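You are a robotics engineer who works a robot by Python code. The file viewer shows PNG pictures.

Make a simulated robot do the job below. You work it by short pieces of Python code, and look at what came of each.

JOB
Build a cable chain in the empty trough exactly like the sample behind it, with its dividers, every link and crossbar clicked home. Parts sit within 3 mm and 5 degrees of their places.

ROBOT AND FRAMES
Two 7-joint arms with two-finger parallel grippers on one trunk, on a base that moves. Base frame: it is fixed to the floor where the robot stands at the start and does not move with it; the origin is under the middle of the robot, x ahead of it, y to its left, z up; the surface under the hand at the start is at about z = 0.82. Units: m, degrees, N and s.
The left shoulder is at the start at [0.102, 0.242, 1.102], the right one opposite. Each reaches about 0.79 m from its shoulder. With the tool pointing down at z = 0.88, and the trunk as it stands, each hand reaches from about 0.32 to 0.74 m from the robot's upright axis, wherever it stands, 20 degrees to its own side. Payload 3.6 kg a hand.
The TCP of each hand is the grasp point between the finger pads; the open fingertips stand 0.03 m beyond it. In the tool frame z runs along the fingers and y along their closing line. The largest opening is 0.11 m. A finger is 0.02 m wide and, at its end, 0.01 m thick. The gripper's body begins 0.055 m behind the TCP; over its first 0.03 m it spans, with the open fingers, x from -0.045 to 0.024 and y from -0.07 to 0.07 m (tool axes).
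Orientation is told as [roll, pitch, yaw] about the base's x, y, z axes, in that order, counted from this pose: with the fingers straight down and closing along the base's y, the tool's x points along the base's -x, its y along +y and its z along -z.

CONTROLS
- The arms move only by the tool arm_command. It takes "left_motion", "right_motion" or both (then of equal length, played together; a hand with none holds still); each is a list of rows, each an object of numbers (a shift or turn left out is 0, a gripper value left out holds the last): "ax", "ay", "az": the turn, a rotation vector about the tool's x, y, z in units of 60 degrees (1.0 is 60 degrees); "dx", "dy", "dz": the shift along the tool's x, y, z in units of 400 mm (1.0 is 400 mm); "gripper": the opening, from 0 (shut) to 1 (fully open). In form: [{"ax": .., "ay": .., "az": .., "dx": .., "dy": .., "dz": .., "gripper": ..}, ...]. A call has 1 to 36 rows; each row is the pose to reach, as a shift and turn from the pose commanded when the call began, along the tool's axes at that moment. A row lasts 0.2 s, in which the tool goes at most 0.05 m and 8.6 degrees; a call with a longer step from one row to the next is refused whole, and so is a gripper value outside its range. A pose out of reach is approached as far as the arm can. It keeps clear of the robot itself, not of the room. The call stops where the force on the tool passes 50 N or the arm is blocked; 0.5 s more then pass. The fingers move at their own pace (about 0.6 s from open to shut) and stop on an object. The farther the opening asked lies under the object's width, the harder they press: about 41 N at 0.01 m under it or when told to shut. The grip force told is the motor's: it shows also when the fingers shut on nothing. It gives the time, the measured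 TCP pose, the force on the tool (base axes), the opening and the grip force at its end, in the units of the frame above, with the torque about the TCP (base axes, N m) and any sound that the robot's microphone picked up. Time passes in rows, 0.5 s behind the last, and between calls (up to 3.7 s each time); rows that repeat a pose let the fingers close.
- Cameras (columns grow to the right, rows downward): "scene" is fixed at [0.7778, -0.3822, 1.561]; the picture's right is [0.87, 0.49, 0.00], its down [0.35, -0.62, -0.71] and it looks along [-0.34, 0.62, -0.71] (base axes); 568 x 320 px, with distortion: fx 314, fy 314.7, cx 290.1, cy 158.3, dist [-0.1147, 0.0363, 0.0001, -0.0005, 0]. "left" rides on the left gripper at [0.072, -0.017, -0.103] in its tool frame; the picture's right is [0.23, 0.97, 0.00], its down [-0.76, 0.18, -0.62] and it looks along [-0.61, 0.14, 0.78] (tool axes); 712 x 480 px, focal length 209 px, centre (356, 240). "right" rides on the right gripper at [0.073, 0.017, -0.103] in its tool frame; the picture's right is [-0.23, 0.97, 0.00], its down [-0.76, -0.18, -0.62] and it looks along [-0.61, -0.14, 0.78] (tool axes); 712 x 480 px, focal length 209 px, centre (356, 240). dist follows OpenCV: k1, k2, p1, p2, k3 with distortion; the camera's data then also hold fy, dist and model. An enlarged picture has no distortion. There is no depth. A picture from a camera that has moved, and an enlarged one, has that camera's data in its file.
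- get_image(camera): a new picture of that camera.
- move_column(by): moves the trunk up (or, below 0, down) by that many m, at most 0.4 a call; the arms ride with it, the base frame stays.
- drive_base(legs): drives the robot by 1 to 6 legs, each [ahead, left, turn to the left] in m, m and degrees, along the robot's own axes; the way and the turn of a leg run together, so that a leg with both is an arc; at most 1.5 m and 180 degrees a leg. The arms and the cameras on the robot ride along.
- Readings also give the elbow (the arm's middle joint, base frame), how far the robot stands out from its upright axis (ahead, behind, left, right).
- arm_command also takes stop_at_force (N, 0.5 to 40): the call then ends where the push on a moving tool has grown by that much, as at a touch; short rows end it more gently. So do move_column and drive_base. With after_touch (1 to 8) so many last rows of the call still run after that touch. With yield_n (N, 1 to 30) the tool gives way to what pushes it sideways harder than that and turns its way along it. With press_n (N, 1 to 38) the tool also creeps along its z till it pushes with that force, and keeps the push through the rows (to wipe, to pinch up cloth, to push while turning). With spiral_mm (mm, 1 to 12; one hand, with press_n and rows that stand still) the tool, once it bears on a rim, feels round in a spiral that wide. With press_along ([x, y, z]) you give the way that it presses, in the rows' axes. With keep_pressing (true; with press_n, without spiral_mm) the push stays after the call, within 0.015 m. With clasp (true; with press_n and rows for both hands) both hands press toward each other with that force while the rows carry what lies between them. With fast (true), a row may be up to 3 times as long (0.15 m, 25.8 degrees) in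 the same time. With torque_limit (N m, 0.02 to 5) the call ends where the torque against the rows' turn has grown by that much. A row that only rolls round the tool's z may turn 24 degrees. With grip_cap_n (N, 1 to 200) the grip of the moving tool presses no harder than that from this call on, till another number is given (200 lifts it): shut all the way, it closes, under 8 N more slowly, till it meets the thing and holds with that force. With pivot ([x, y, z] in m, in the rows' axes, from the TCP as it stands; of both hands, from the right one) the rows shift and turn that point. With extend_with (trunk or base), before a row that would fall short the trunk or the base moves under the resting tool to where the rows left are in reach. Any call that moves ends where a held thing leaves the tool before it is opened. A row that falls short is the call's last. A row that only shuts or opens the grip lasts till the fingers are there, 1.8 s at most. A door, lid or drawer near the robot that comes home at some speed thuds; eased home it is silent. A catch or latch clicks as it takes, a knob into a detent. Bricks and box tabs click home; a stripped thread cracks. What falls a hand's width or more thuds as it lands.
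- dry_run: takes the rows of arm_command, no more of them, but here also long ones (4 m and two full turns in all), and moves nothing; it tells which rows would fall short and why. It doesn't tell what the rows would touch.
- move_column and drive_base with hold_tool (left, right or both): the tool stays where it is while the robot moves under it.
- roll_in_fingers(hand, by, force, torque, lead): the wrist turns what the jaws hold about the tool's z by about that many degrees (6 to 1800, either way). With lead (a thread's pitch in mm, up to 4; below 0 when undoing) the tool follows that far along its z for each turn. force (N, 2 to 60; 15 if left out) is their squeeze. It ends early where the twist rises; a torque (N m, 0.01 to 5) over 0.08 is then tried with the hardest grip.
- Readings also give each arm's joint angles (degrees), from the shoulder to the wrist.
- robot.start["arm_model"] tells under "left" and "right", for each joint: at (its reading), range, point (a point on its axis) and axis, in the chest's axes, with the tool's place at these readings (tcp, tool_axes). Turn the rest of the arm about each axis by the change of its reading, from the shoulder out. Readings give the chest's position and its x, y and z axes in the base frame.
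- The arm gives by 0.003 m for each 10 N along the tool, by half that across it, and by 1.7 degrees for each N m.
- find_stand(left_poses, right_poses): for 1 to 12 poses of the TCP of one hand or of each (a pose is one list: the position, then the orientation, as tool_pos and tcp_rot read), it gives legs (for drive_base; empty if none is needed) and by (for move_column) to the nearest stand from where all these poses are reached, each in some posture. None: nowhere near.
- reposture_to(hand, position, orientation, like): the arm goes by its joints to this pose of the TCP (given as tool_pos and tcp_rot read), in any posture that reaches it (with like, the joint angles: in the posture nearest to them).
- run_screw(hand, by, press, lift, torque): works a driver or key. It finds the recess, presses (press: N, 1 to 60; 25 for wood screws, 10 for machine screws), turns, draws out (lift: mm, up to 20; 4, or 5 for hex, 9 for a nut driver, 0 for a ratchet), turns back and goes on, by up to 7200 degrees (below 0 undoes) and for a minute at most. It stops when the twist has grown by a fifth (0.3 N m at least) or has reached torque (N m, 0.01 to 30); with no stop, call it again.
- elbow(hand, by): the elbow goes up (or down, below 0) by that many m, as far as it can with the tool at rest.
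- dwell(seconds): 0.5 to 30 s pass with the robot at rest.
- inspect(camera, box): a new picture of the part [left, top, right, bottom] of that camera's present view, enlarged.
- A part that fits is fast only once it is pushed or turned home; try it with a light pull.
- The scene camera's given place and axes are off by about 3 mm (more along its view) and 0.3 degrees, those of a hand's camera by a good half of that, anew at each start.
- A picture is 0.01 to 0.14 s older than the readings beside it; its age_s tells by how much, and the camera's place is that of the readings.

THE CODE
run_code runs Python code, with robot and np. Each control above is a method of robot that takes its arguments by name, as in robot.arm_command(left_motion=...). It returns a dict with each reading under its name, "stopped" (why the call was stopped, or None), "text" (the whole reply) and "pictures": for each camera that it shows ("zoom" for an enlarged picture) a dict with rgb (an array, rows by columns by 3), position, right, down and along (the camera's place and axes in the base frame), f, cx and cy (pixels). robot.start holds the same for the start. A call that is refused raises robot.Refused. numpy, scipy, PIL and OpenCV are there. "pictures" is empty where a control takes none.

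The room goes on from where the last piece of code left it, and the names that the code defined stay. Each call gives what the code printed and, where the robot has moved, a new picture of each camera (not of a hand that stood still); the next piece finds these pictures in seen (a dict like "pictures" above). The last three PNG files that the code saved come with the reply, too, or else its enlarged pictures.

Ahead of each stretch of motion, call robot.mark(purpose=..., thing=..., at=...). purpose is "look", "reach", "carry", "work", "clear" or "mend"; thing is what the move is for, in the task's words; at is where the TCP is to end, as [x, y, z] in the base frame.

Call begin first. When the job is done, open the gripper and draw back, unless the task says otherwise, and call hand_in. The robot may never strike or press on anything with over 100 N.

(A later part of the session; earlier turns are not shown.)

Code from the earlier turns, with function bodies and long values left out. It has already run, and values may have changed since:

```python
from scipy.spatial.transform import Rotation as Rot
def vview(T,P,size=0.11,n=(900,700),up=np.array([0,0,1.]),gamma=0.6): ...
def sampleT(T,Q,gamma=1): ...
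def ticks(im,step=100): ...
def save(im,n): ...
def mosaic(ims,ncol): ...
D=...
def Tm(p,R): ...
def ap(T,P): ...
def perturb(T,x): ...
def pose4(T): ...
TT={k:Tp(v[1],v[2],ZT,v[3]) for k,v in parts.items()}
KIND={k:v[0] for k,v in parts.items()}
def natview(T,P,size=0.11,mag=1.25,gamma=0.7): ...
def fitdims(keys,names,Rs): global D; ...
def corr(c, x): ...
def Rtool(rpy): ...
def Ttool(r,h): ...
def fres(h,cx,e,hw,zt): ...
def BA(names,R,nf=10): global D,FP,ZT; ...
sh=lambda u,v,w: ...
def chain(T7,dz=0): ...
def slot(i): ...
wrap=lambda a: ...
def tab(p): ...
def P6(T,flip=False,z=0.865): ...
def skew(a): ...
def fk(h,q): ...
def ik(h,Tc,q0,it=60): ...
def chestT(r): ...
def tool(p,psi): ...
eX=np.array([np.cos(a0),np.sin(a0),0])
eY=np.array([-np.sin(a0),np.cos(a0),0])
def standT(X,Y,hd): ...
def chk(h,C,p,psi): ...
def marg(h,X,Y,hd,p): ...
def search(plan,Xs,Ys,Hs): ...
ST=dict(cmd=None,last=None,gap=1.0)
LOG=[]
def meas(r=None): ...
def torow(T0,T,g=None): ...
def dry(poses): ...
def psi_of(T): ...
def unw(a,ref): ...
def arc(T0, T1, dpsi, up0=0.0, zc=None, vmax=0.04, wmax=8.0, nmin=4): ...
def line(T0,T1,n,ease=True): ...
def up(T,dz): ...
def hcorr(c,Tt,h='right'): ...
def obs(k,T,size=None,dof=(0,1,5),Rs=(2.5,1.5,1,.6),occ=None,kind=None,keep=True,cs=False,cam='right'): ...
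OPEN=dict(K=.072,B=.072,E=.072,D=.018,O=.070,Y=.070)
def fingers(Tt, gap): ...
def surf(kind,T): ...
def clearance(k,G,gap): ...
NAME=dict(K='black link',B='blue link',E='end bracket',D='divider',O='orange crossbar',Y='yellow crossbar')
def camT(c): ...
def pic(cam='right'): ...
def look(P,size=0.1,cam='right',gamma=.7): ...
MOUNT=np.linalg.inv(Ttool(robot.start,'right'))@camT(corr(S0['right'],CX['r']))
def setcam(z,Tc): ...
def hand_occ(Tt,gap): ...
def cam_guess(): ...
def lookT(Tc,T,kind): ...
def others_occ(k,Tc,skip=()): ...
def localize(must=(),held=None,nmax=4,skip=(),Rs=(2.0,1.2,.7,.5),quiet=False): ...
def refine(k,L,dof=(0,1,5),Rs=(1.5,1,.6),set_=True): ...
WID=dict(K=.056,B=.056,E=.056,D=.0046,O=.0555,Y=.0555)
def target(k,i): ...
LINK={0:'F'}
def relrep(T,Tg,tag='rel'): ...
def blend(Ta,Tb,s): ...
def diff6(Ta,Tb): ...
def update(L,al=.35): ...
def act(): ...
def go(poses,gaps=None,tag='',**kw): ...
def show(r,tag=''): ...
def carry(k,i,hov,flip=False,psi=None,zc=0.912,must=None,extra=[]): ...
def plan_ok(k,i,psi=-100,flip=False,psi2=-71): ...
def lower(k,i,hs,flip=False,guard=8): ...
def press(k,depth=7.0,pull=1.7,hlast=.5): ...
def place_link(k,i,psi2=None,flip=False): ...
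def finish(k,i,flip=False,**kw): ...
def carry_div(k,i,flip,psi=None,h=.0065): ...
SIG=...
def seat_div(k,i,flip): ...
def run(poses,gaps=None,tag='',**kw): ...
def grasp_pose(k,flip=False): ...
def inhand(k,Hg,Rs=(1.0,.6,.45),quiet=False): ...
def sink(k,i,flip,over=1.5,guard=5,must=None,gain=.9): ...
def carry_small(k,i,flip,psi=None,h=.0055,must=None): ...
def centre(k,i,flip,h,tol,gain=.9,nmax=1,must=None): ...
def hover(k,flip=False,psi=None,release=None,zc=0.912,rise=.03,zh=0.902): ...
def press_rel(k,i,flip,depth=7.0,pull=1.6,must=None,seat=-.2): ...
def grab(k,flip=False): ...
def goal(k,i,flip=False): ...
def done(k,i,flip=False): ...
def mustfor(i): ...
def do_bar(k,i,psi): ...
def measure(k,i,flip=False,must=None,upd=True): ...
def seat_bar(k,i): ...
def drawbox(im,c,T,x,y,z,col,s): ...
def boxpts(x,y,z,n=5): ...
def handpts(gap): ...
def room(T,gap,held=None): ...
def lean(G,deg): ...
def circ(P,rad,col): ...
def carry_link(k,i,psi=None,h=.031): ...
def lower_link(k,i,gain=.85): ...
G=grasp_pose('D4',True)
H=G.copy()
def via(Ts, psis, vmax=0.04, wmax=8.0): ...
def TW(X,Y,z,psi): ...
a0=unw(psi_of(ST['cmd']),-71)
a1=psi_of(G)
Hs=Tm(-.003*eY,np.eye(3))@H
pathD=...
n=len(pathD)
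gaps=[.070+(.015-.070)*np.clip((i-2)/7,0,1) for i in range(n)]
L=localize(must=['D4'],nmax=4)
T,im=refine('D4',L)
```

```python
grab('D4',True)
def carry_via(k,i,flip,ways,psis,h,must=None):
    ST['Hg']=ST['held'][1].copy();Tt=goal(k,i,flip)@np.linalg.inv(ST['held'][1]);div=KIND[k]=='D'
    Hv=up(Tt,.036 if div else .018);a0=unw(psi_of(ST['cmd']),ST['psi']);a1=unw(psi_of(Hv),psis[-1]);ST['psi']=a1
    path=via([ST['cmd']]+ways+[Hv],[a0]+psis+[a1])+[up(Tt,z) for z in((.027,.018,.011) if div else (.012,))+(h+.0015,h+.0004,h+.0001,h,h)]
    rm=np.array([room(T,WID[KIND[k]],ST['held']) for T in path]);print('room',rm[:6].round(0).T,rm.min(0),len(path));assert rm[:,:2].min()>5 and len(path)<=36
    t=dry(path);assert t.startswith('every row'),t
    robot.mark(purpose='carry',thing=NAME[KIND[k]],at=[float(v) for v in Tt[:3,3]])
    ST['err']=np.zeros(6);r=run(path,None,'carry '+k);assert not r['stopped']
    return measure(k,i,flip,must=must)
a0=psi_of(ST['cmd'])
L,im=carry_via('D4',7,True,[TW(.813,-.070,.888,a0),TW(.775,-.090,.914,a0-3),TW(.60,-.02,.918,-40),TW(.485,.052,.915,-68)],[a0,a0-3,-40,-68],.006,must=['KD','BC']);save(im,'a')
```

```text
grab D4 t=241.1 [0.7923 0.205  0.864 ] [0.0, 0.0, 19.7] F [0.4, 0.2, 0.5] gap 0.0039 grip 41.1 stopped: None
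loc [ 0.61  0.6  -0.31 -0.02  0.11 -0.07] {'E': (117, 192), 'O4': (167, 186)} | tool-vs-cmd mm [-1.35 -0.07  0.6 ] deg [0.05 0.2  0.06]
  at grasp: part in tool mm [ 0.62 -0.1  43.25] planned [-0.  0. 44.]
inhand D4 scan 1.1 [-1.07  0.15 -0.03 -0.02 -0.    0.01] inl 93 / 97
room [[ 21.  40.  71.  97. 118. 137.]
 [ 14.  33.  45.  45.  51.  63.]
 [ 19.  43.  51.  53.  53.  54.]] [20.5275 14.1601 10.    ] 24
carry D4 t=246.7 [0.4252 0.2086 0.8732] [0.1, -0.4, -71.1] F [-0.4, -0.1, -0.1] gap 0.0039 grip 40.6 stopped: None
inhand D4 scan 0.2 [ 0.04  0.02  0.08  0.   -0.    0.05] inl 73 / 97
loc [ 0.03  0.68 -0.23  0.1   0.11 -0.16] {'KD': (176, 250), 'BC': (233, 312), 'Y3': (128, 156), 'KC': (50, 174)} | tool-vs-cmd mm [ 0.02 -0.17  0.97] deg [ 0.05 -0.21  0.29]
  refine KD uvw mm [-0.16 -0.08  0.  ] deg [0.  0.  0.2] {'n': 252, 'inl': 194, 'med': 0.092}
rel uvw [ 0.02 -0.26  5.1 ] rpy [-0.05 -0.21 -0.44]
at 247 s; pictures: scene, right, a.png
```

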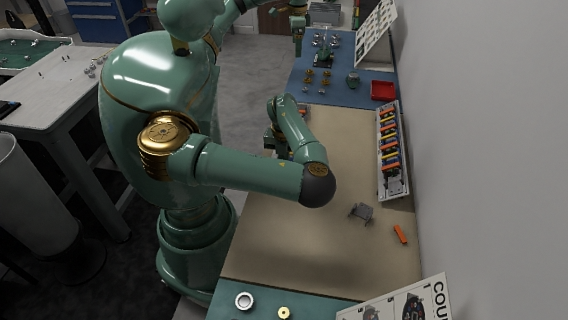

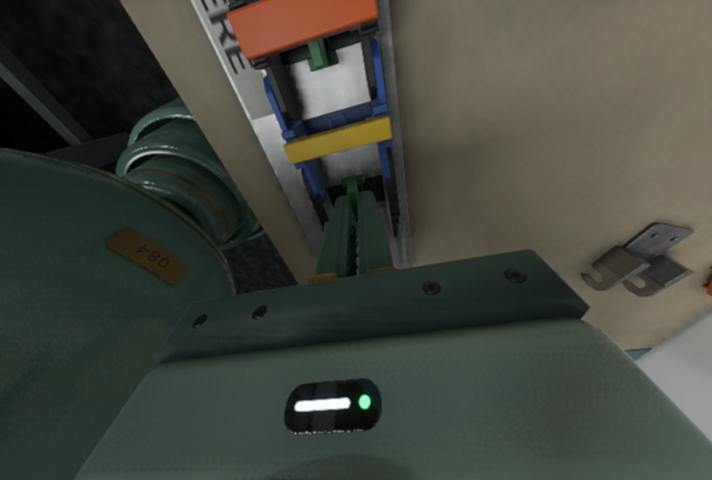

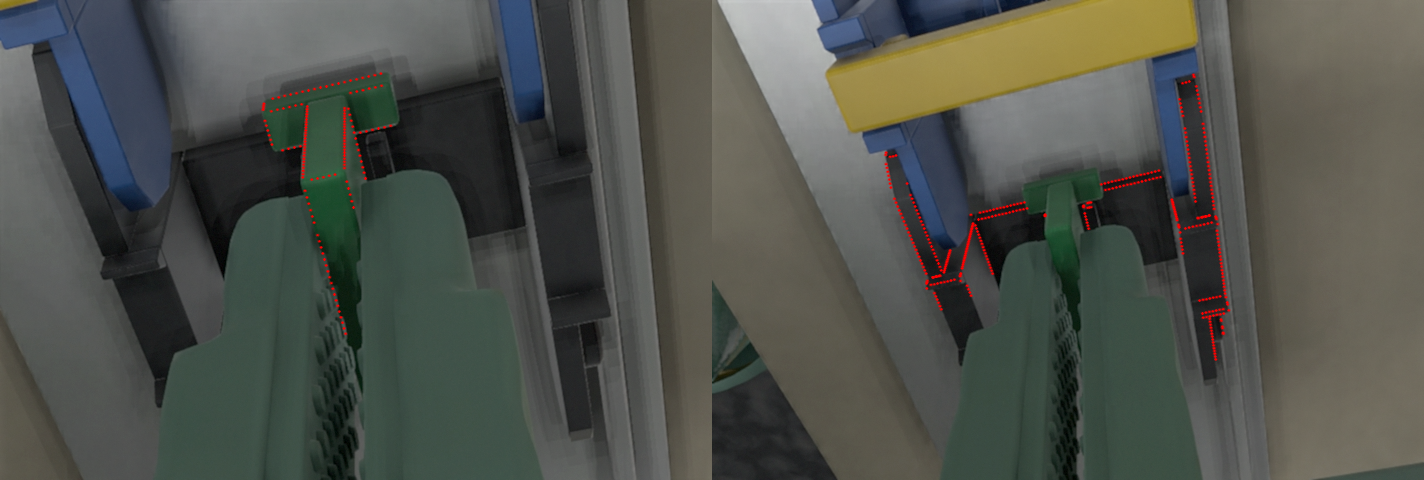

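```python
r,im=sink('D4',7,True,over=1.2,must=['KD','BC'],gain=.7);save(im[:,:712],'a')
```

```text
sink D4 t=248.1 [0.4243 0.2093 0.8681] [0.1, -0.3, -70.6] F [0.3, -0.6, 3.9] gap 0.0039 grip 41.2 stopped: None
inhand D4 scan 0.1 [-0.03  0.02  0.03  0.   -0.01  0.04] inl 85 / 97
loc [-0.14  0.23 -0.15  0.11  0.11 -0.1 ] {'KD': (193, 255), 'BC': (232, 309), 'Y3': (128, 156), 'KC': (56, 165)} | tool-vs-cmd mm [ 0.37 -0.53 -0.93] deg [ 0.01 -0.08 -0.05]
  refine KD uvw mm [-0.16 -0.07  0.  ] deg [0.   0.   0.15] {'n': 253, 'inl': 198, 'med': 0.089}
rel uvw [-0.47 -0.49  0.31] rpy [-0.03 -0.16  0.19]
at 248 s; pictures: scene, right, a.png
```

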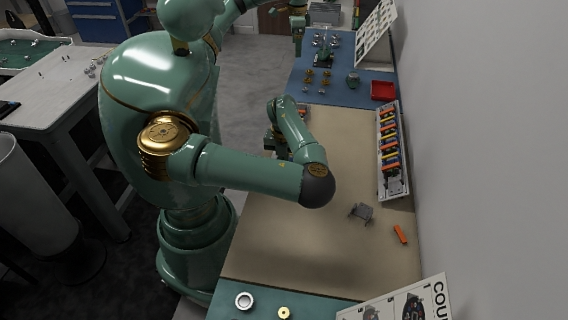

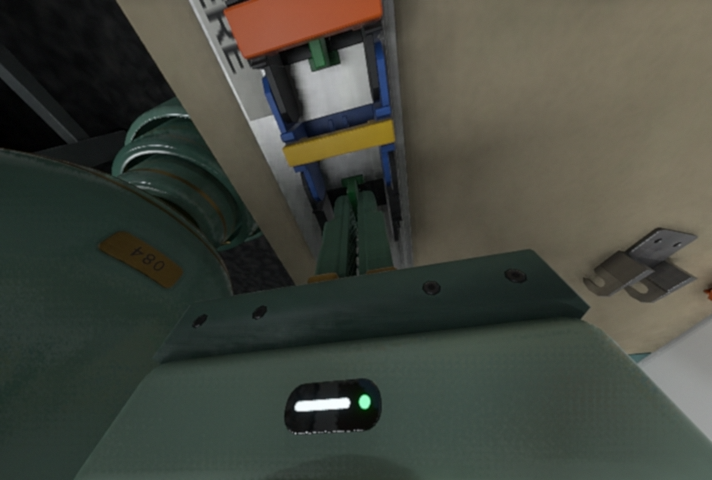

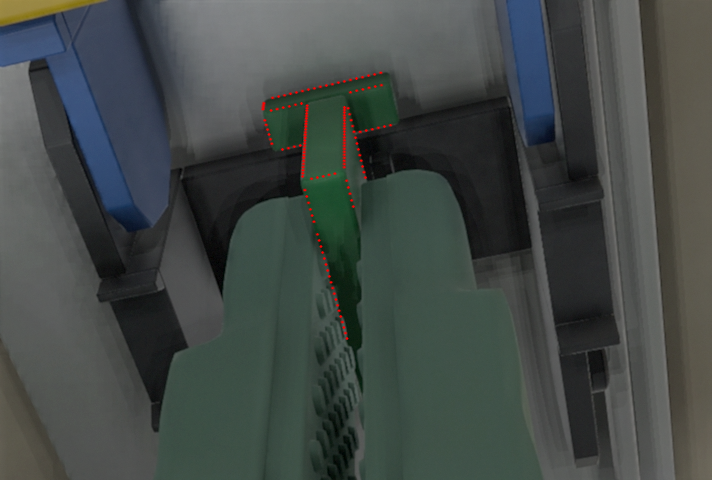

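```python
done('D4',7,True)
G0=up(grasp_pose('O4'),.0004);G=lean(G0,11.5);H=up(G,.022);a0=unw(psi_of(ST['cmd']),-71);a1=psi_of(G0)
mid=lean(TW(.74,-.115,.908,a1),9)
pathO=via([ST['cmd'],up(ST['cmd'],.028),TW(.54,.015,.914,-63),mid,up(H,.004)],[a0,a0,-63,a1,a1])+[up(H,.001),up(H,.0002),H]
rm=np.array([room(T,.023) for T in pathO+[G]]);print(len(pathO),rm.round(0)[-9:].T)
t=dry(pathO+[G]);print(t);assert t.startswith('every row') and rm[:,0].min()>8
robot.mark(purpose='clear',thing='divider',at=[float(v) for v in up(ST['cmd'],.028)[:3,3]])
r=run([ST['cmd']],[.0115],'open');ST['held']=None
robot.mark(purpose='reach',thing='orange crossbar',at=[float(v) for v in G[:3,3]])
n=len(pathO);gaps=[.0115+(.023-.0115)*np.clip((i-2)/4,0,1) for i in range(n)]
ST['err']=np.zeros(6);r=run(pathO,gaps,'hover O4');ST['psi']=a1
L=localize(must=['O4'],nmax=4);update(L);T,im=refine('O4',L);print(room(L['Tt'],.023));save(im,'a')
```

```text
17 [[106.  74.  42.  19.   9.   9.   9.   9.   9.]
 [ 68.  68.  67.  68.  69.  66.  66.  65.  49.]
 [ 56.  52.  41.  32.  29.  26.  25.  25.   3.]]
every row is in reach
open t=249.1 [0.4241 0.2097 0.8681] [0.0, -0.4, -70.6] F [0.4, 0.2, -0.3] gap 0.0117 grip 0.1 stopped: None
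hover O4 t=253.5 [0.8185 0.1476 0.879 ] [11.5, 0.0, -46.9] F [0.3, -1.2, 0.2] gap 0.0229 grip 0.1 stopped: None
loc [ 1.77  0.19  0.66  0.01  0.11 -0.08] {'O4': (65, 86), 'E': (222, 492)} | tool-vs-cmd mm [-0.86  1.08 -0.38] deg [ 0.16  0.1  -0.12]
  refine O4 uvw mm [ 0.07 -0.49  0.  ] deg [ 0.    0.   -0.08] {'n': 86, 'inl': 72, 'med': 0.024}
[ 7.8891 65.9913 25.3579]
at 254 s; pictures: scene, right, a.png
```

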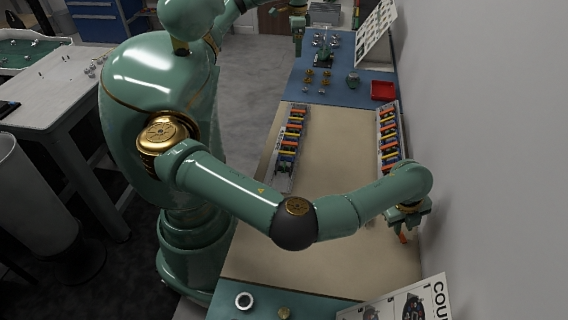

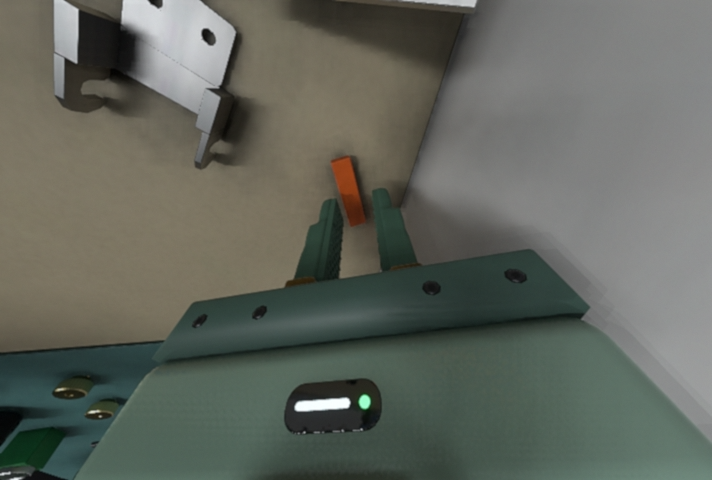

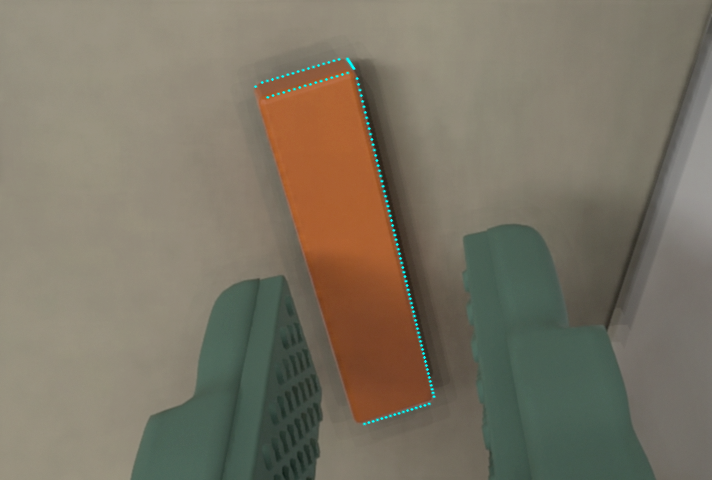

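```python
G0=up(grasp_pose('O4'),.0004);G=lean(G0,11.5)
ST['err']=ST['err']*np.array([.75,.75,.6,0,0,.5]);path=line(act(),G,5)
r=go(path+[G,G,G],[.023]*6+[0,0],'grab O4')
Hg=np.linalg.inv(G0)@TT['O4'];Hg[2,3]-=.0008;ST['held']=('O4',Hg)
sg=SIG['O'];SIG['O']=[.3,2,.8,.5,2,.2];H,im=inhand('O4',Hg);SIG['O']=sg;print(H[:3,3]*1000);save(im,'a')
```

```text
grab O4 t=255.5 [0.8192 0.1475 0.8582] [11.5, 0.0, -47.5] F [-0.9, -0.7, 1.2] gap 0.0131 grip 40.7 stopped: None
inhand O4 scan 0.3 [-0.03  0.03 -0.88  0.42  0.89  0.09] inl 66 / 76
[ 0.0284 -0.0252 37.2808]
at 256 s; pictures: scene, right, a.png
```

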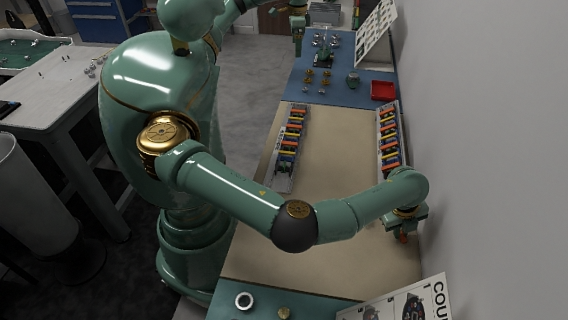

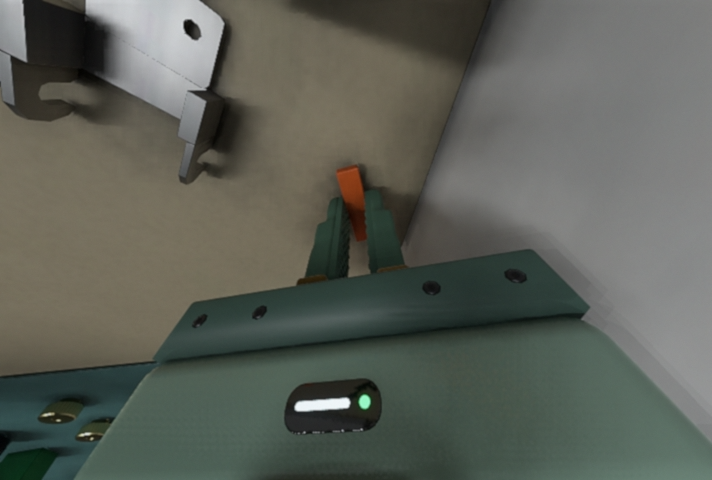

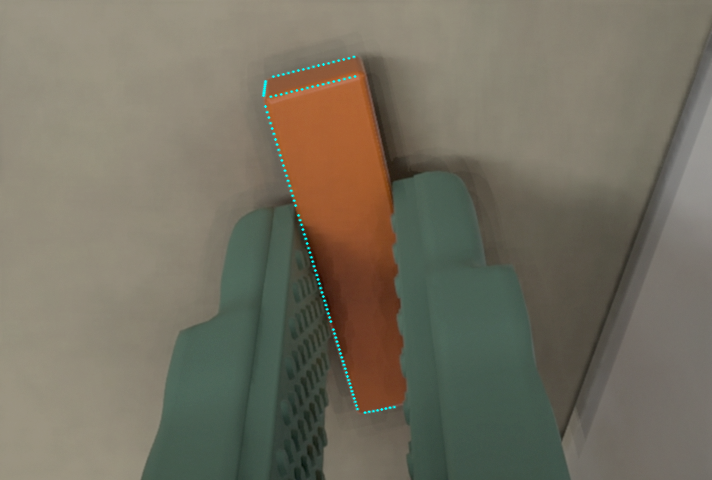

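```python
Hg[2,3]=.037;ST['held']=('O4',Hg)
a0=unw(psi_of(ST['cmd']),-47);sg=list(SIG['O']);SIG['O']=[.3,2,.8,.3,4,.2]
L,im=carry_via('O4',7,True,[lean(TW(.812,-.122,.885,a0),11.5),lean(TW(.765,-.105,.912,a0-12),8),TW(.60,-.02,.917,-110),TW(.485,.05,.910,-156)],[a0,a0-12,-110,-156],.008,must=['KD','BC']);save(im,'a')
```

```text
room [[ 17.  39.  62.  87. 112. 133.]
 [ 61.  52.  49.  49.  56.  69.]
 [ 16.  42.  54.  56.  57.  58.]] [16.5297 48.5125 16.2217] 24
carry O4 t=260.4 [0.4237 0.2093 0.8891] [-0.1, 0.1, -160.9] F [0.4, 0.4, -0.1] gap 0.0131 grip 40.9 stopped: None
inhand O4 scan 0.3 [-0.12  0.3  -0.13  0.08  1.03  0.01] inl 82 / 91
loc [-0.71  0.17 -0.41  0.02  0.08  0.  ] {'KD': (186, 259), 'BC': (216, 375), 'KC': (220, 403), 'BB': (278, 460)} | tool-vs-cmd mm [-1.19 -1.01  1.08] deg [ 0.21  0.07 -0.09]
  refine KD uvw mm [-0.09 -0.07  0.  ] deg [0.   0.   0.03] {'n': 260, 'inl': 190, 'med': 0.095}
rel uvw [-1.35 -0.91  6.8 ] rpy [0.14 1.24 0.08]
at 260 s; pictures: scene, right, a.png
```

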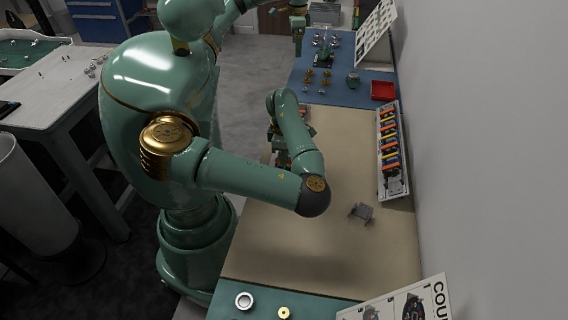

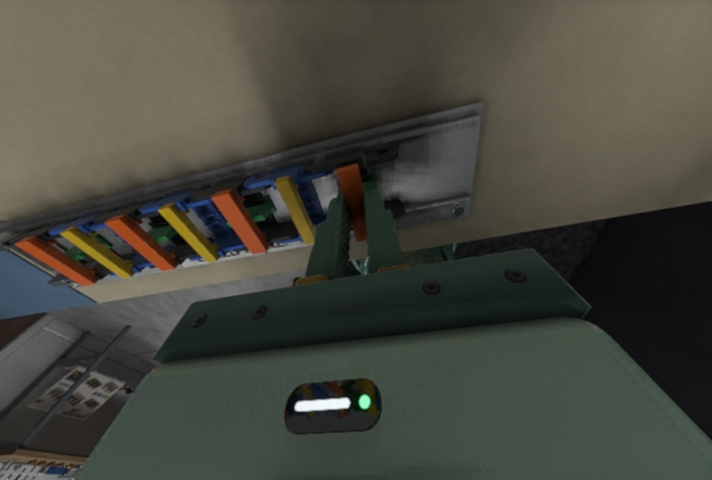

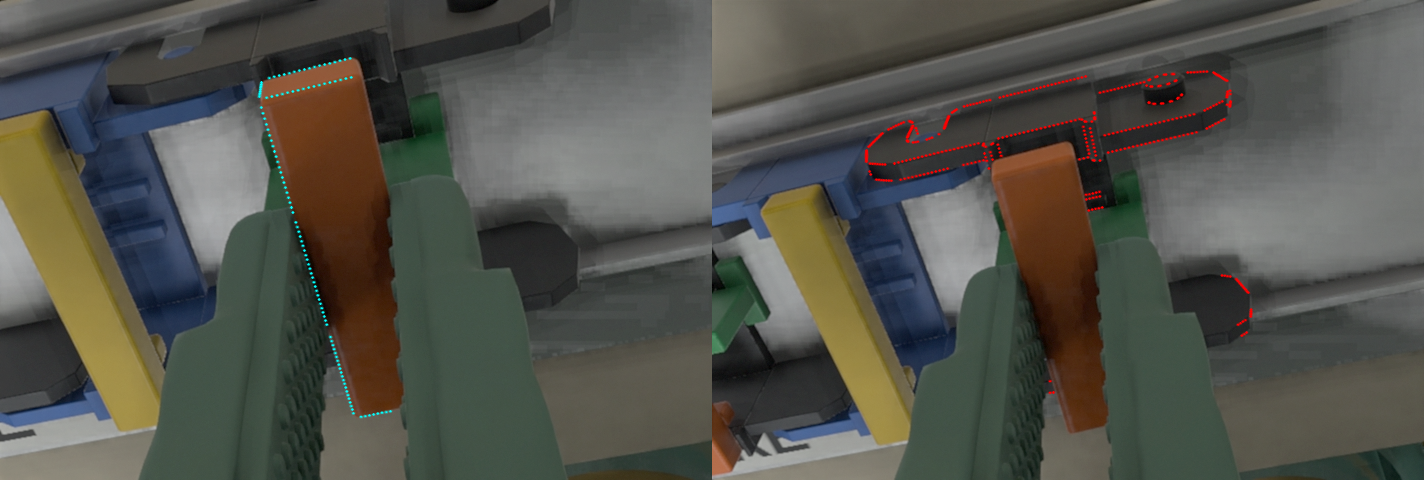

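```python
H=ST['held'][1];Tc=cam_guess();Tt=Tc@np.linalg.inv(MOUNT)
z=setcam(look(ap(camT(pic())@np.linalg.inv(MOUNT),ap(H,np.array([0,.026,.009]))),.03,gamma=1),MOUNT)
# rectify onto the end-face plane (tool x = const): columns = tool y, rows = tool z
x0=ap(H,np.array([0,D['bL']/1000,.009]))[0];ys=np.arange(-10,10,.025)/1000;zs=np.arange(20,38,.025)/1000
Q=np.stack([np.full((len(zs),len(ys)),x0),*np.meshgrid(ys,zs)],-1);im=sampleT([z],Q,.7)
v=vview([z],ap(H,np.array([0,.026,.009])),.024,(800,720),up=np.array([1.,0,0]),gamma=.7)
save(mosaic([ticks(im,40),v['rgb']],2),'a')
```

```text
at 260 s; pictures: a.png
```

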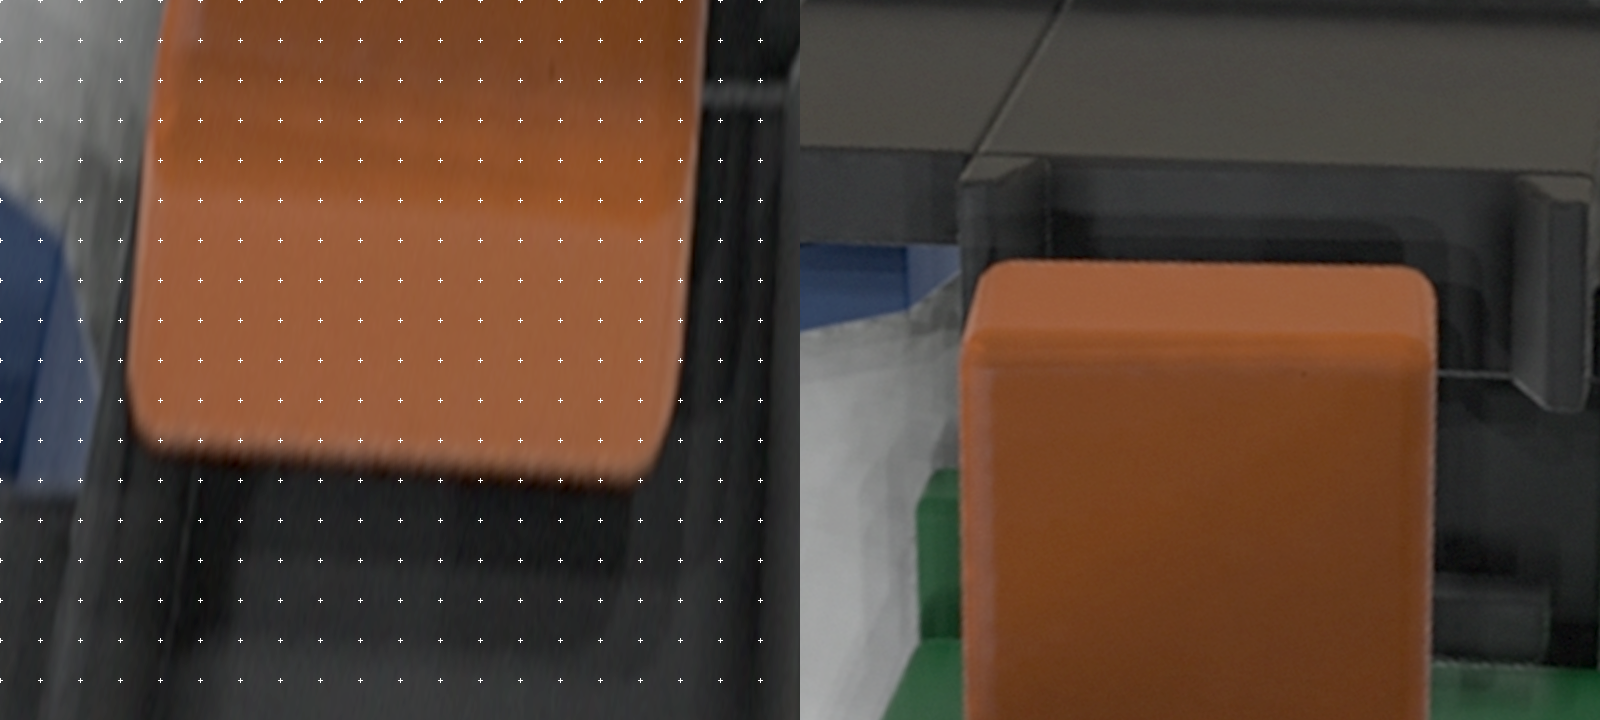

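```python
Hg=ST['Hg'].copy();Hg[0,3]=.0003;Hg[2,3]=.0367;c_=ap(Hg,np.array([0,0,.0087]))
Rx=Tm([0,0,0],Rot.from_euler('x',4.5,degrees=True).as_matrix());Hg=Tm(c_+[0,.0002,0],np.eye(3))@Rx@Tm(-c_,np.eye(3))@Hg
SIG['O']=[.2,2,.35,.3,.2,.15];ST['Hg']=Hg
L,im=measure('O4',7,True,upd=False,must=['KD','BC'])
Td=up(ST['goal'],.0068)@np.linalg.inv(ST['held'][1]);ST['err']=diff6(L['Tt'],ST['cmd'])*np.array([.9,.9,.9,.5,.5,.5])
print((Td[:3,3]-L['Tt'][:3,3])*1000)
r=go(line(act(),Td,2)+[Td]*3,None,'level')
L,im=measure('O4',7,True,upd=False,must=['KD','BC']);save(im,'a')
```

```text
inhand O4 scan 0.1 [-0.17  0.12  0.07  0.01 -0.06 -0.06] inl 70 / 96
loc [-0.71  0.18 -0.4   0.01  0.08  0.  ] {'KD': (187, 259), 'BC': (215, 375), 'KC': (221, 404), 'BB': (282, 460)} | tool-vs-cmd mm [-0.77 -0.66  0.69] deg [ 0.13  0.04 -0.06]
  refine KD uvw mm [-0.09 -0.07  0.  ] deg [0.   0.   0.03] {'n': 262, 'inl': 192, 'med': 0.095}
rel uvw [-1.88 -0.79  7.35] rpy [0.08 4.64 0.01]
[ 0.4416  1.298  -0.6021]
level t=261.5 [0.4247 0.2118 0.889 ] [4.5, 0.0, -160.7] F [-0.8, 0.2, -0.9] gap 0.0131 grip 40.6 stopped: None
inhand O4 scan 0.2 [-0.18  0.15  0.08 -0.01 -0.06 -0.06] inl 66 / 97
loc [-0.46  0.31 -0.07  0.03  0.09  0.04] {'KD': (203, 267), 'BC': (223, 382), 'KC': (232, 406), 'BB': (295, 486)} | tool-vs-cmd mm [-0.75 -0.8   0.31] deg [ 0.11 -0.03 -0.15]
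  refine KD uvw mm [-0.08 -0.05  0.  ] deg [0.   0.   0.07] {'n': 269, 'inl': 210, 'med': 0.101}
rel uvw [-0.21 -0.04  7.07] rpy [-0.09  0.04  0.08]
at 262 s; pictures: scene, right, a.png
```

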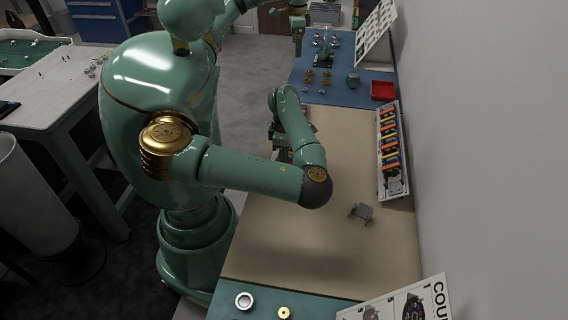

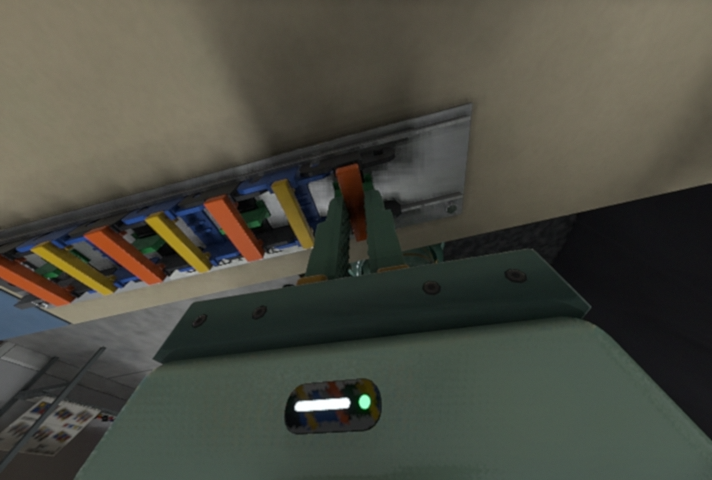

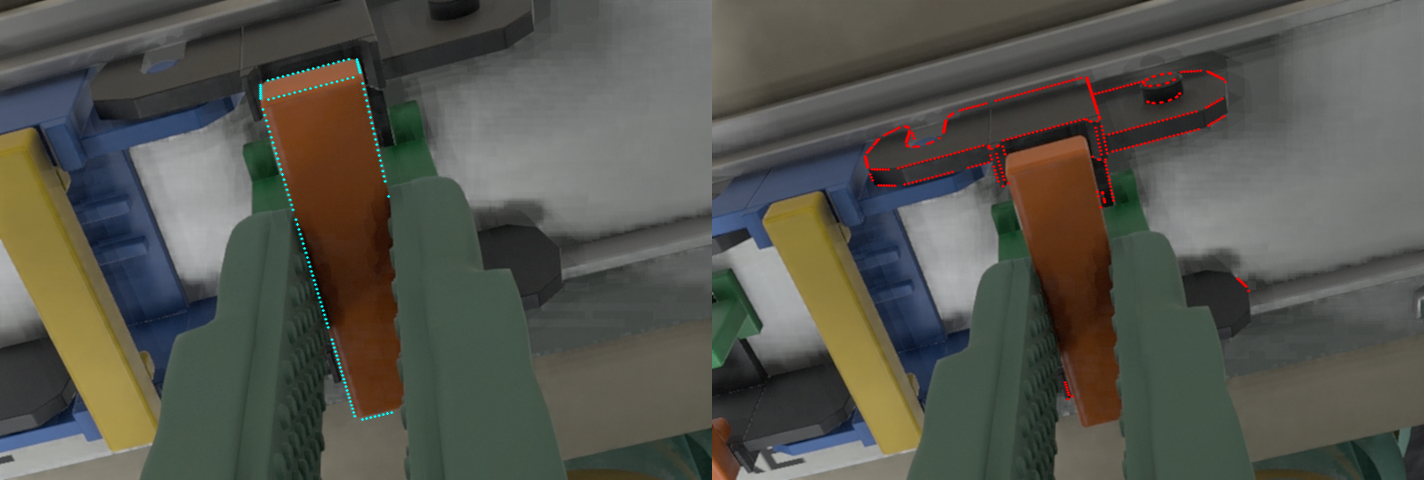

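```python
m=['KD','BC']
r,im=sink('O4',7,True,over=-0.3,guard=7,must=m,gain=.75);save(im,'a')
assert ST['rel'][2,3]<.003
if 'snap' in r['text']:
    robot.mark(purpose='work',thing='orange crossbar',at=[float(v) for v in ST['L']['Tt'][:3,3]])
    r=run([up(ST['cmd'],(r['right_contact_force'][2]+4.5)/2.2/1000)]*3,None,'pull');L,im=measure('O4',7,True,upd=False,must=m)
else: ok=press_rel('O4',7,True,must=m,seat=0.1,depth=6,pull=2.4)
```

```text
sink O4 t=263.1 [0.4242 0.2116 0.8834] [4.3, -0.1, -160.8] F [1.9, -1.3, 2.9] gap 0.0131 grip 40.9 stopped: None
   >> heard: snap
inhand O4 scan 0.1 [-0.23  0.09  0.16 -0.05 -0.07 -0.19] inl 71 / 97
loc [-0.67 -0.06 -0.5  -0.02  0.02  0.07] {'KD': (185, 275), 'BC': (208, 363), 'KC': (228, 402), 'BB': (281, 467)} | tool-vs-cmd mm [-0.49 -0.6  -0.66] deg [ 0.25 -0.03 -0.16]
  refine KD uvw mm [-0.01 -0.06  0.  ] deg [ 0.    0.   -0.02] {'n': 276, 'inl': 186, 'med': 0.119}
rel uvw [0.   0.18 1.35] rpy [-0.12  0.18  0.04]
pull t=263.8 [0.4236 0.2125 0.8848] [4.5, 0.0, -160.8] F [0.3, -0.9, -2.8] gap 0.0131 grip 41.0 stopped: None
inhand O4 scan 0.1 [-0.23  0.06  0.18 -0.03 -0.07 -0.16] inl 74 / 97
loc [ 0.41 -1.02 -1.9   0.21  0.07  0.01] {'KD': (181, 271), 'BC': (203, 364), 'KC': (212, 401), 'BB': (283, 468)} | tool-vs-cmd mm [-0.22 -0.71  2.3 ] deg [ 0.34  0.   -0.17]
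  refine KD uvw mm [-0.   -0.06  0.  ] deg [ 0.  0. -0.] {'n': 271, 'inl': 186, 'med': 0.114}
rel uvw [0.07 0.44 1.77] rpy [-0.07  0.27  0.07]
at 264 s; pictures: scene, right, a.png
```

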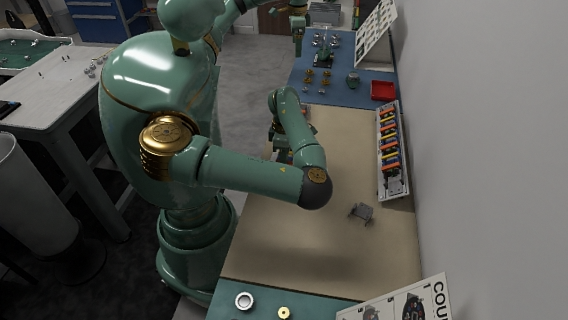

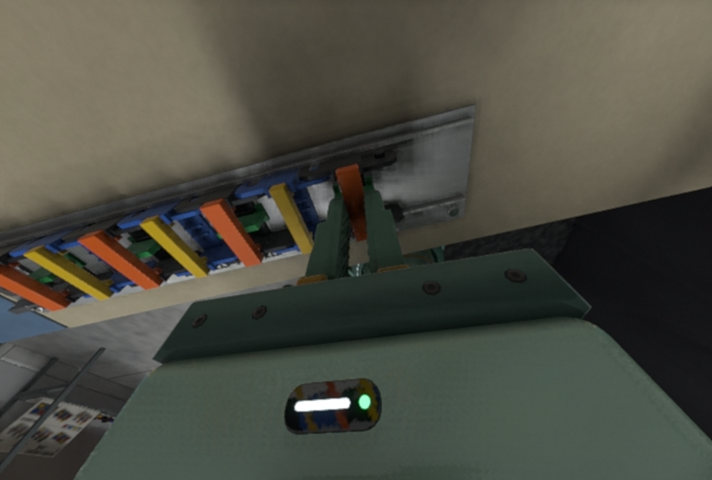

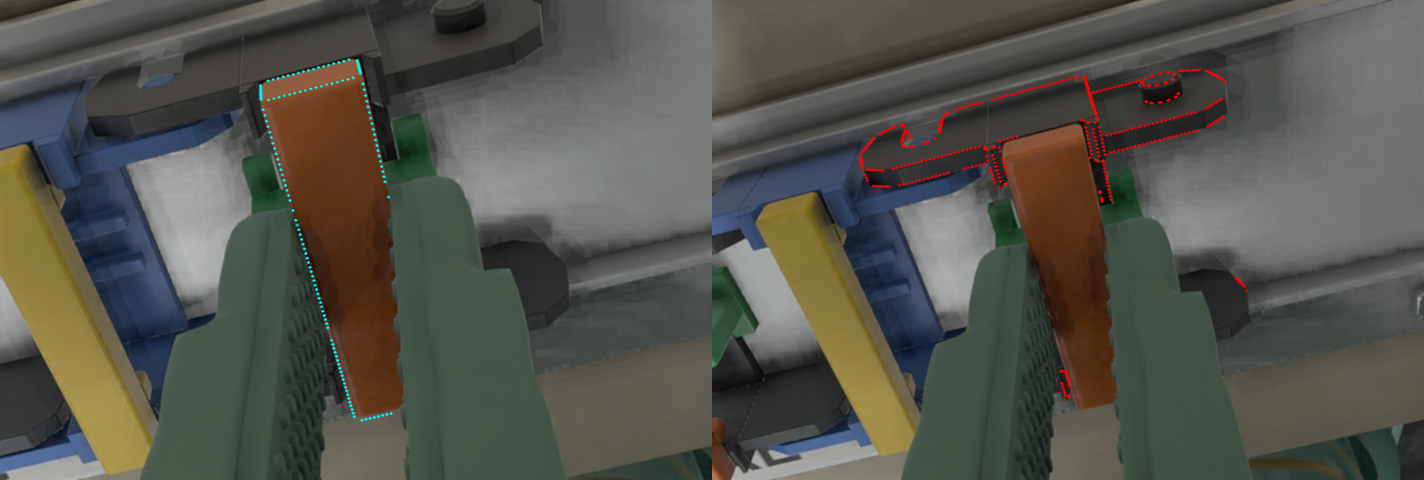

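```python
done('O4',7,True);SIG['O']=sg
G=grasp_pose('E');H=G.copy();H[2,3]=.902;a0=unw(psi_of(ST['cmd']),-161);a1=unw(psi_of(G),-275)
p=arc(ST['cmd'],up(H,.004),a1-a0,up0=.016,zc=.914);rm=np.array([room(T,.072) for T in p+[G]]);print(len(p),rm.min(0))
assert rm[:,:2].min()>12 and plan_ok('E',8,psi=-275)
L,im=hover('E',psi=-275,release=.026,rise=.016,zc=.914);save(im,'a');print(ST['last']['right_joint angles'])
```

```text
17 [101.4913  44.8543  11.0636]
dry E -275 every row is in reach
open t=264.4 [0.4241 0.2128 0.8859] [4.5, -0.1, -160.8] F [0.4, 0.2, -0.5] gap 0.0258 grip 0.2 stopped: None
hover E t=268.8 [0.7051 0.1593 0.9031] [-0.1, -0.1, 84.6] F [-0.3, -0.1, 0.3] gap 0.0716 grip 0.1 stopped: None
loc [-0.02 -0.59  0.24 -0.    0.03  0.17] {'E': (343, 438)} | tool-vs-cmd mm [ 0.93 -0.43  0.02] deg [ 0.1  -0.11 -0.02]
  refine E uvw mm [-0.    0.01  0.  ] deg [ 0.    0.   -0.08] {'n': 438, 'inl': 342, 'med': 0.099}
[85.9, 40.5, -70.8, 91.2, -144.3, 121.7, 134.6]
at 269 s; pictures: scene, right, a.png
```

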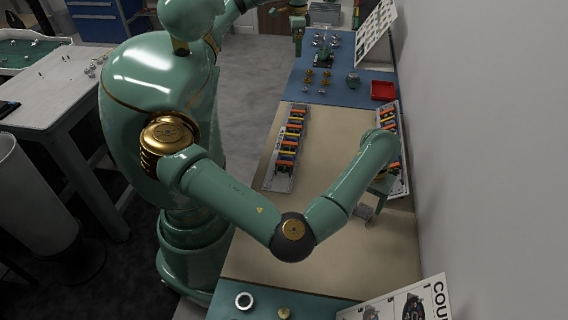

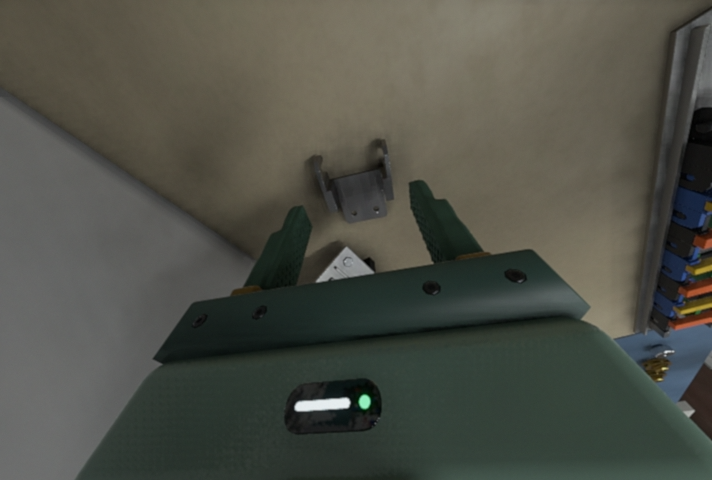

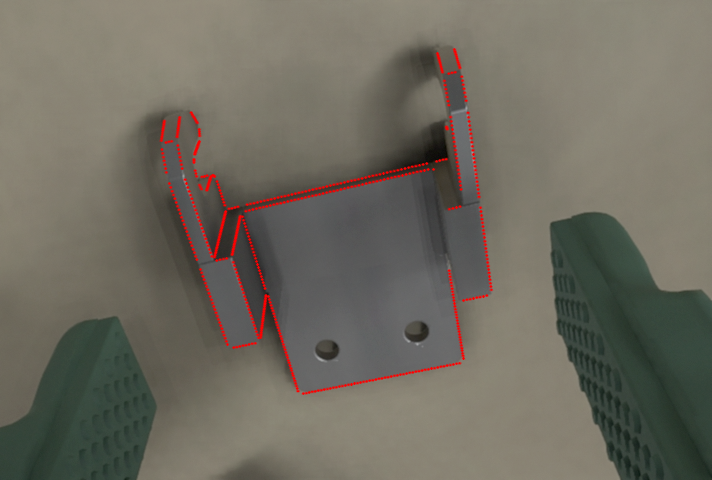

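```python
def rowsfor(poses,gaps=None):
    rows=[];prev=np.zeros(3)
    for i,T in enumerate(poses):
        row=torow(ST['cmd'],T,None if gaps is None else gaps[i]);rv=np.array([row['ax'],row['ay'],row['az']])*60;n=np.linalg.norm(rv)
        if n>90:
            alt=rv*(1-360/n)
            if np.linalg.norm(alt-prev)<np.linalg.norm(rv-prev): rv=alt
        prev=rv;row.update(ax=float(rv[0]/60),ay=float(rv[1]/60),az=float(rv[2]/60));rows.append(row)
    return rows
def dry(poses): return robot.dry_run(right_motion=rowsfor(poses))['text']
def run(poses,gaps=None,tag='',**kw):
    r=robot.arm_command(right_motion=rowsfor(poses,gaps),**kw);ST['last']=r;LOG.append((tag,{k:v for k,v in r.items() if k!='pictures'}))
    if r['stopped'] and 'stop_at_force' in kw:
        T=poses[-1].copy();T[2,3]=r['right_tool_pos'][2];ST['cmd']=T
    elif r['stopped']: ST['cmd']=meas(r)
    else: ST['cmd']=poses[-1].copy()
    show(r,tag);return r
grab('E')
Tt=goal('E',8)@np.linalg.inv(ST['held'][1]);a0=unw(psi_of(ST['cmd']),-275);a1=unw(psi_of(Tt),-71);h=.031
path=via([ST['cmd'],up(ST['cmd'],.018),TW(.685,-.075,.908,a0+30),TW(.50,-.005,.914,a1-22),up(Tt,.040)],[a0,a0,a0+30,a1-22,a1],wmax=8.3)+[up(Tt,z) for z in(h+.003,h+.0008,h+.0002,h)]
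rm=np.array([room(T,.056,ST['held']) for T in path]).min(0);t=dry(path);print(len(path),rm,t)
assert len(path)<=36 and t.startswith('every row') and rm[:2].min()>10
robot.mark(purpose='carry',thing='end bracket',at=[float(v) for v in Tt[:3,3]])
ST['err']=np.zeros(6);r=run(path,None,'carry E');ST['psi']=a1
L,im=measure('E',8,must=['KD','BC']);save(im,'a')
```

```text
grab E t=270.8 [0.7051 0.1609 0.8607] [-0.1, -0.1, 84.7] F [0.4, -0.5, 0.1] gap 0.055 grip 41.8 stopped: None
loc [0. 0. 0. 0. 0. 0.] {} | tool-vs-cmd mm [-1.12 -0.24  0.15] deg [ 0.11 -0.05  0.01]
  at grasp: part in tool mm [-3.4   0.11 40.86] planned [-5.  0. 41.]
inhand E scan 1.2 [ 1.09  0.07 -0.02  0.16 -0.04 -0.19] inl 369 / 503
32 [101.5193  14.8353  19.1042] every row is in reach
carry E t=277.3 [0.4377 0.169  0.8968] [0.1, -0.3, -70.9] F [0.7, -0.8, -0.4] gap 0.055 grip 41.1 stopped: None
inhand E scan -0.2 [-0.28 -0.06  0.02 -0.32 -0.59  0.13] inl 312 / 452
loc [-0.56  0.93  0.04 -0.07 -0.02 -0.22] {'KD': (204, 354), 'BC': (162, 248), 'O4': (132, 165), 'Y3': (92, 141)} | tool-vs-cmd mm [ 1.05 -0.73 -0.9 ] deg [ 0.08 -0.3   0.36]
  refine KD uvw mm [ 0.18 -0.    0.  ] deg [0.   0.   0.04] {'n': 350, 'inl': 216, 'med': 0.162}
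rel uvw [ 0.56  0.76 31.94] rpy [-0.25 -0.3  -0.23]
at 277 s; pictures: scene, right, a.png
```

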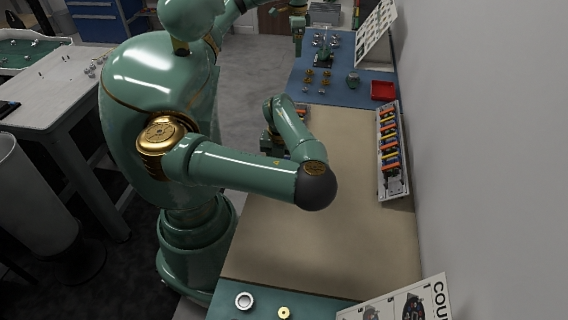

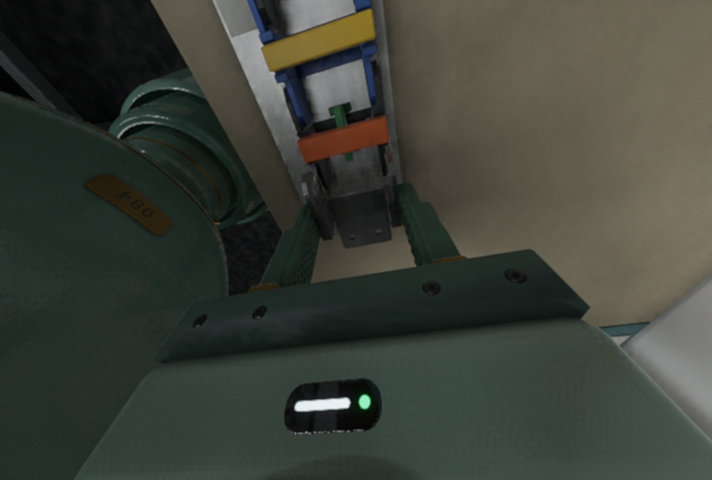

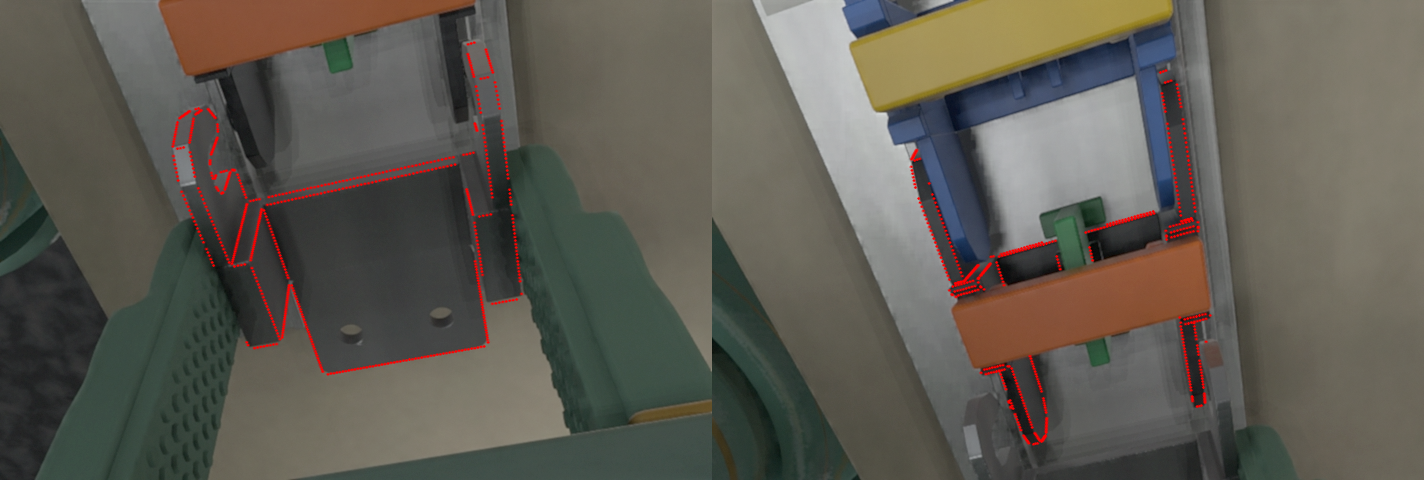

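```python
r,im=lower_link('E',8,gain=.8);save(im,'a')
assert ST['rel'][2,3]<.004
if 'snap' in r['text']: print('snapped already')
ok=press_rel('E',8,False,depth=7,pull=2.8,must=['KD','BC'],seat=0.1)
```

```text
lower E t=279.7 [0.4391 0.1699 0.8673] [0.0, -0.3, -70.3] F [1.5, -1.4, 2.7] gap 0.055 grip 41.1 stopped: None
inhand E scan 0.0 [-0.02 -0.01 -0.37 -0.13  0.52  0.14] inl 226 / 435
loc [-0.65  0.7  -0.37 -0.    0.   -0.08] {'KD': (210, 333), 'BC': (123, 200), 'O4': (127, 164), 'Y3': (99, 137)} | tool-vs-cmd mm [ 0.35 -0.4  -1.25] deg [ 0.15 -0.13 -0.22]
  refine KD uvw mm [ 0.13 -0.03  0.  ] deg [0.   0.   0.06] {'n': 323, 'inl': 197, 'med': 0.148}
rel uvw [-0.19  0.08  0.78] rpy [-0.28  0.16  0.55]
press E t=281.4 [0.4394 0.17   0.8677] [0.1, -0.5, -70.4] F [1.1, -0.4, -2.5] gap 0.055 grip 41.0 stopped: None
   >> heard: snap
inhand E scan -0.1 [-0.06  0.02 -0.11 -0.03  0.04  0.02] inl 233 / 437
loc [-1.22  0.92 -1.08  0.09  0.05 -0.06] {'KD': (190, 335), 'BC': (121, 199), 'O4': (121, 164), 'Y3': (100, 135)} | tool-vs-cmd mm [ 0.01 -0.27  2.61] deg [ 0.17 -0.23 -0.2 ]
  refine KD uvw mm [ 0.17 -0.02  0.  ] deg [0.   0.   0.08] {'n': 322, 'inl': 211, 'med': 0.149}
rel uvw [-0.58 -0.06 -0.06] rpy [-0.29  0.3   0.54]
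OK
at 281 s; pictures: scene, right, a.png
```

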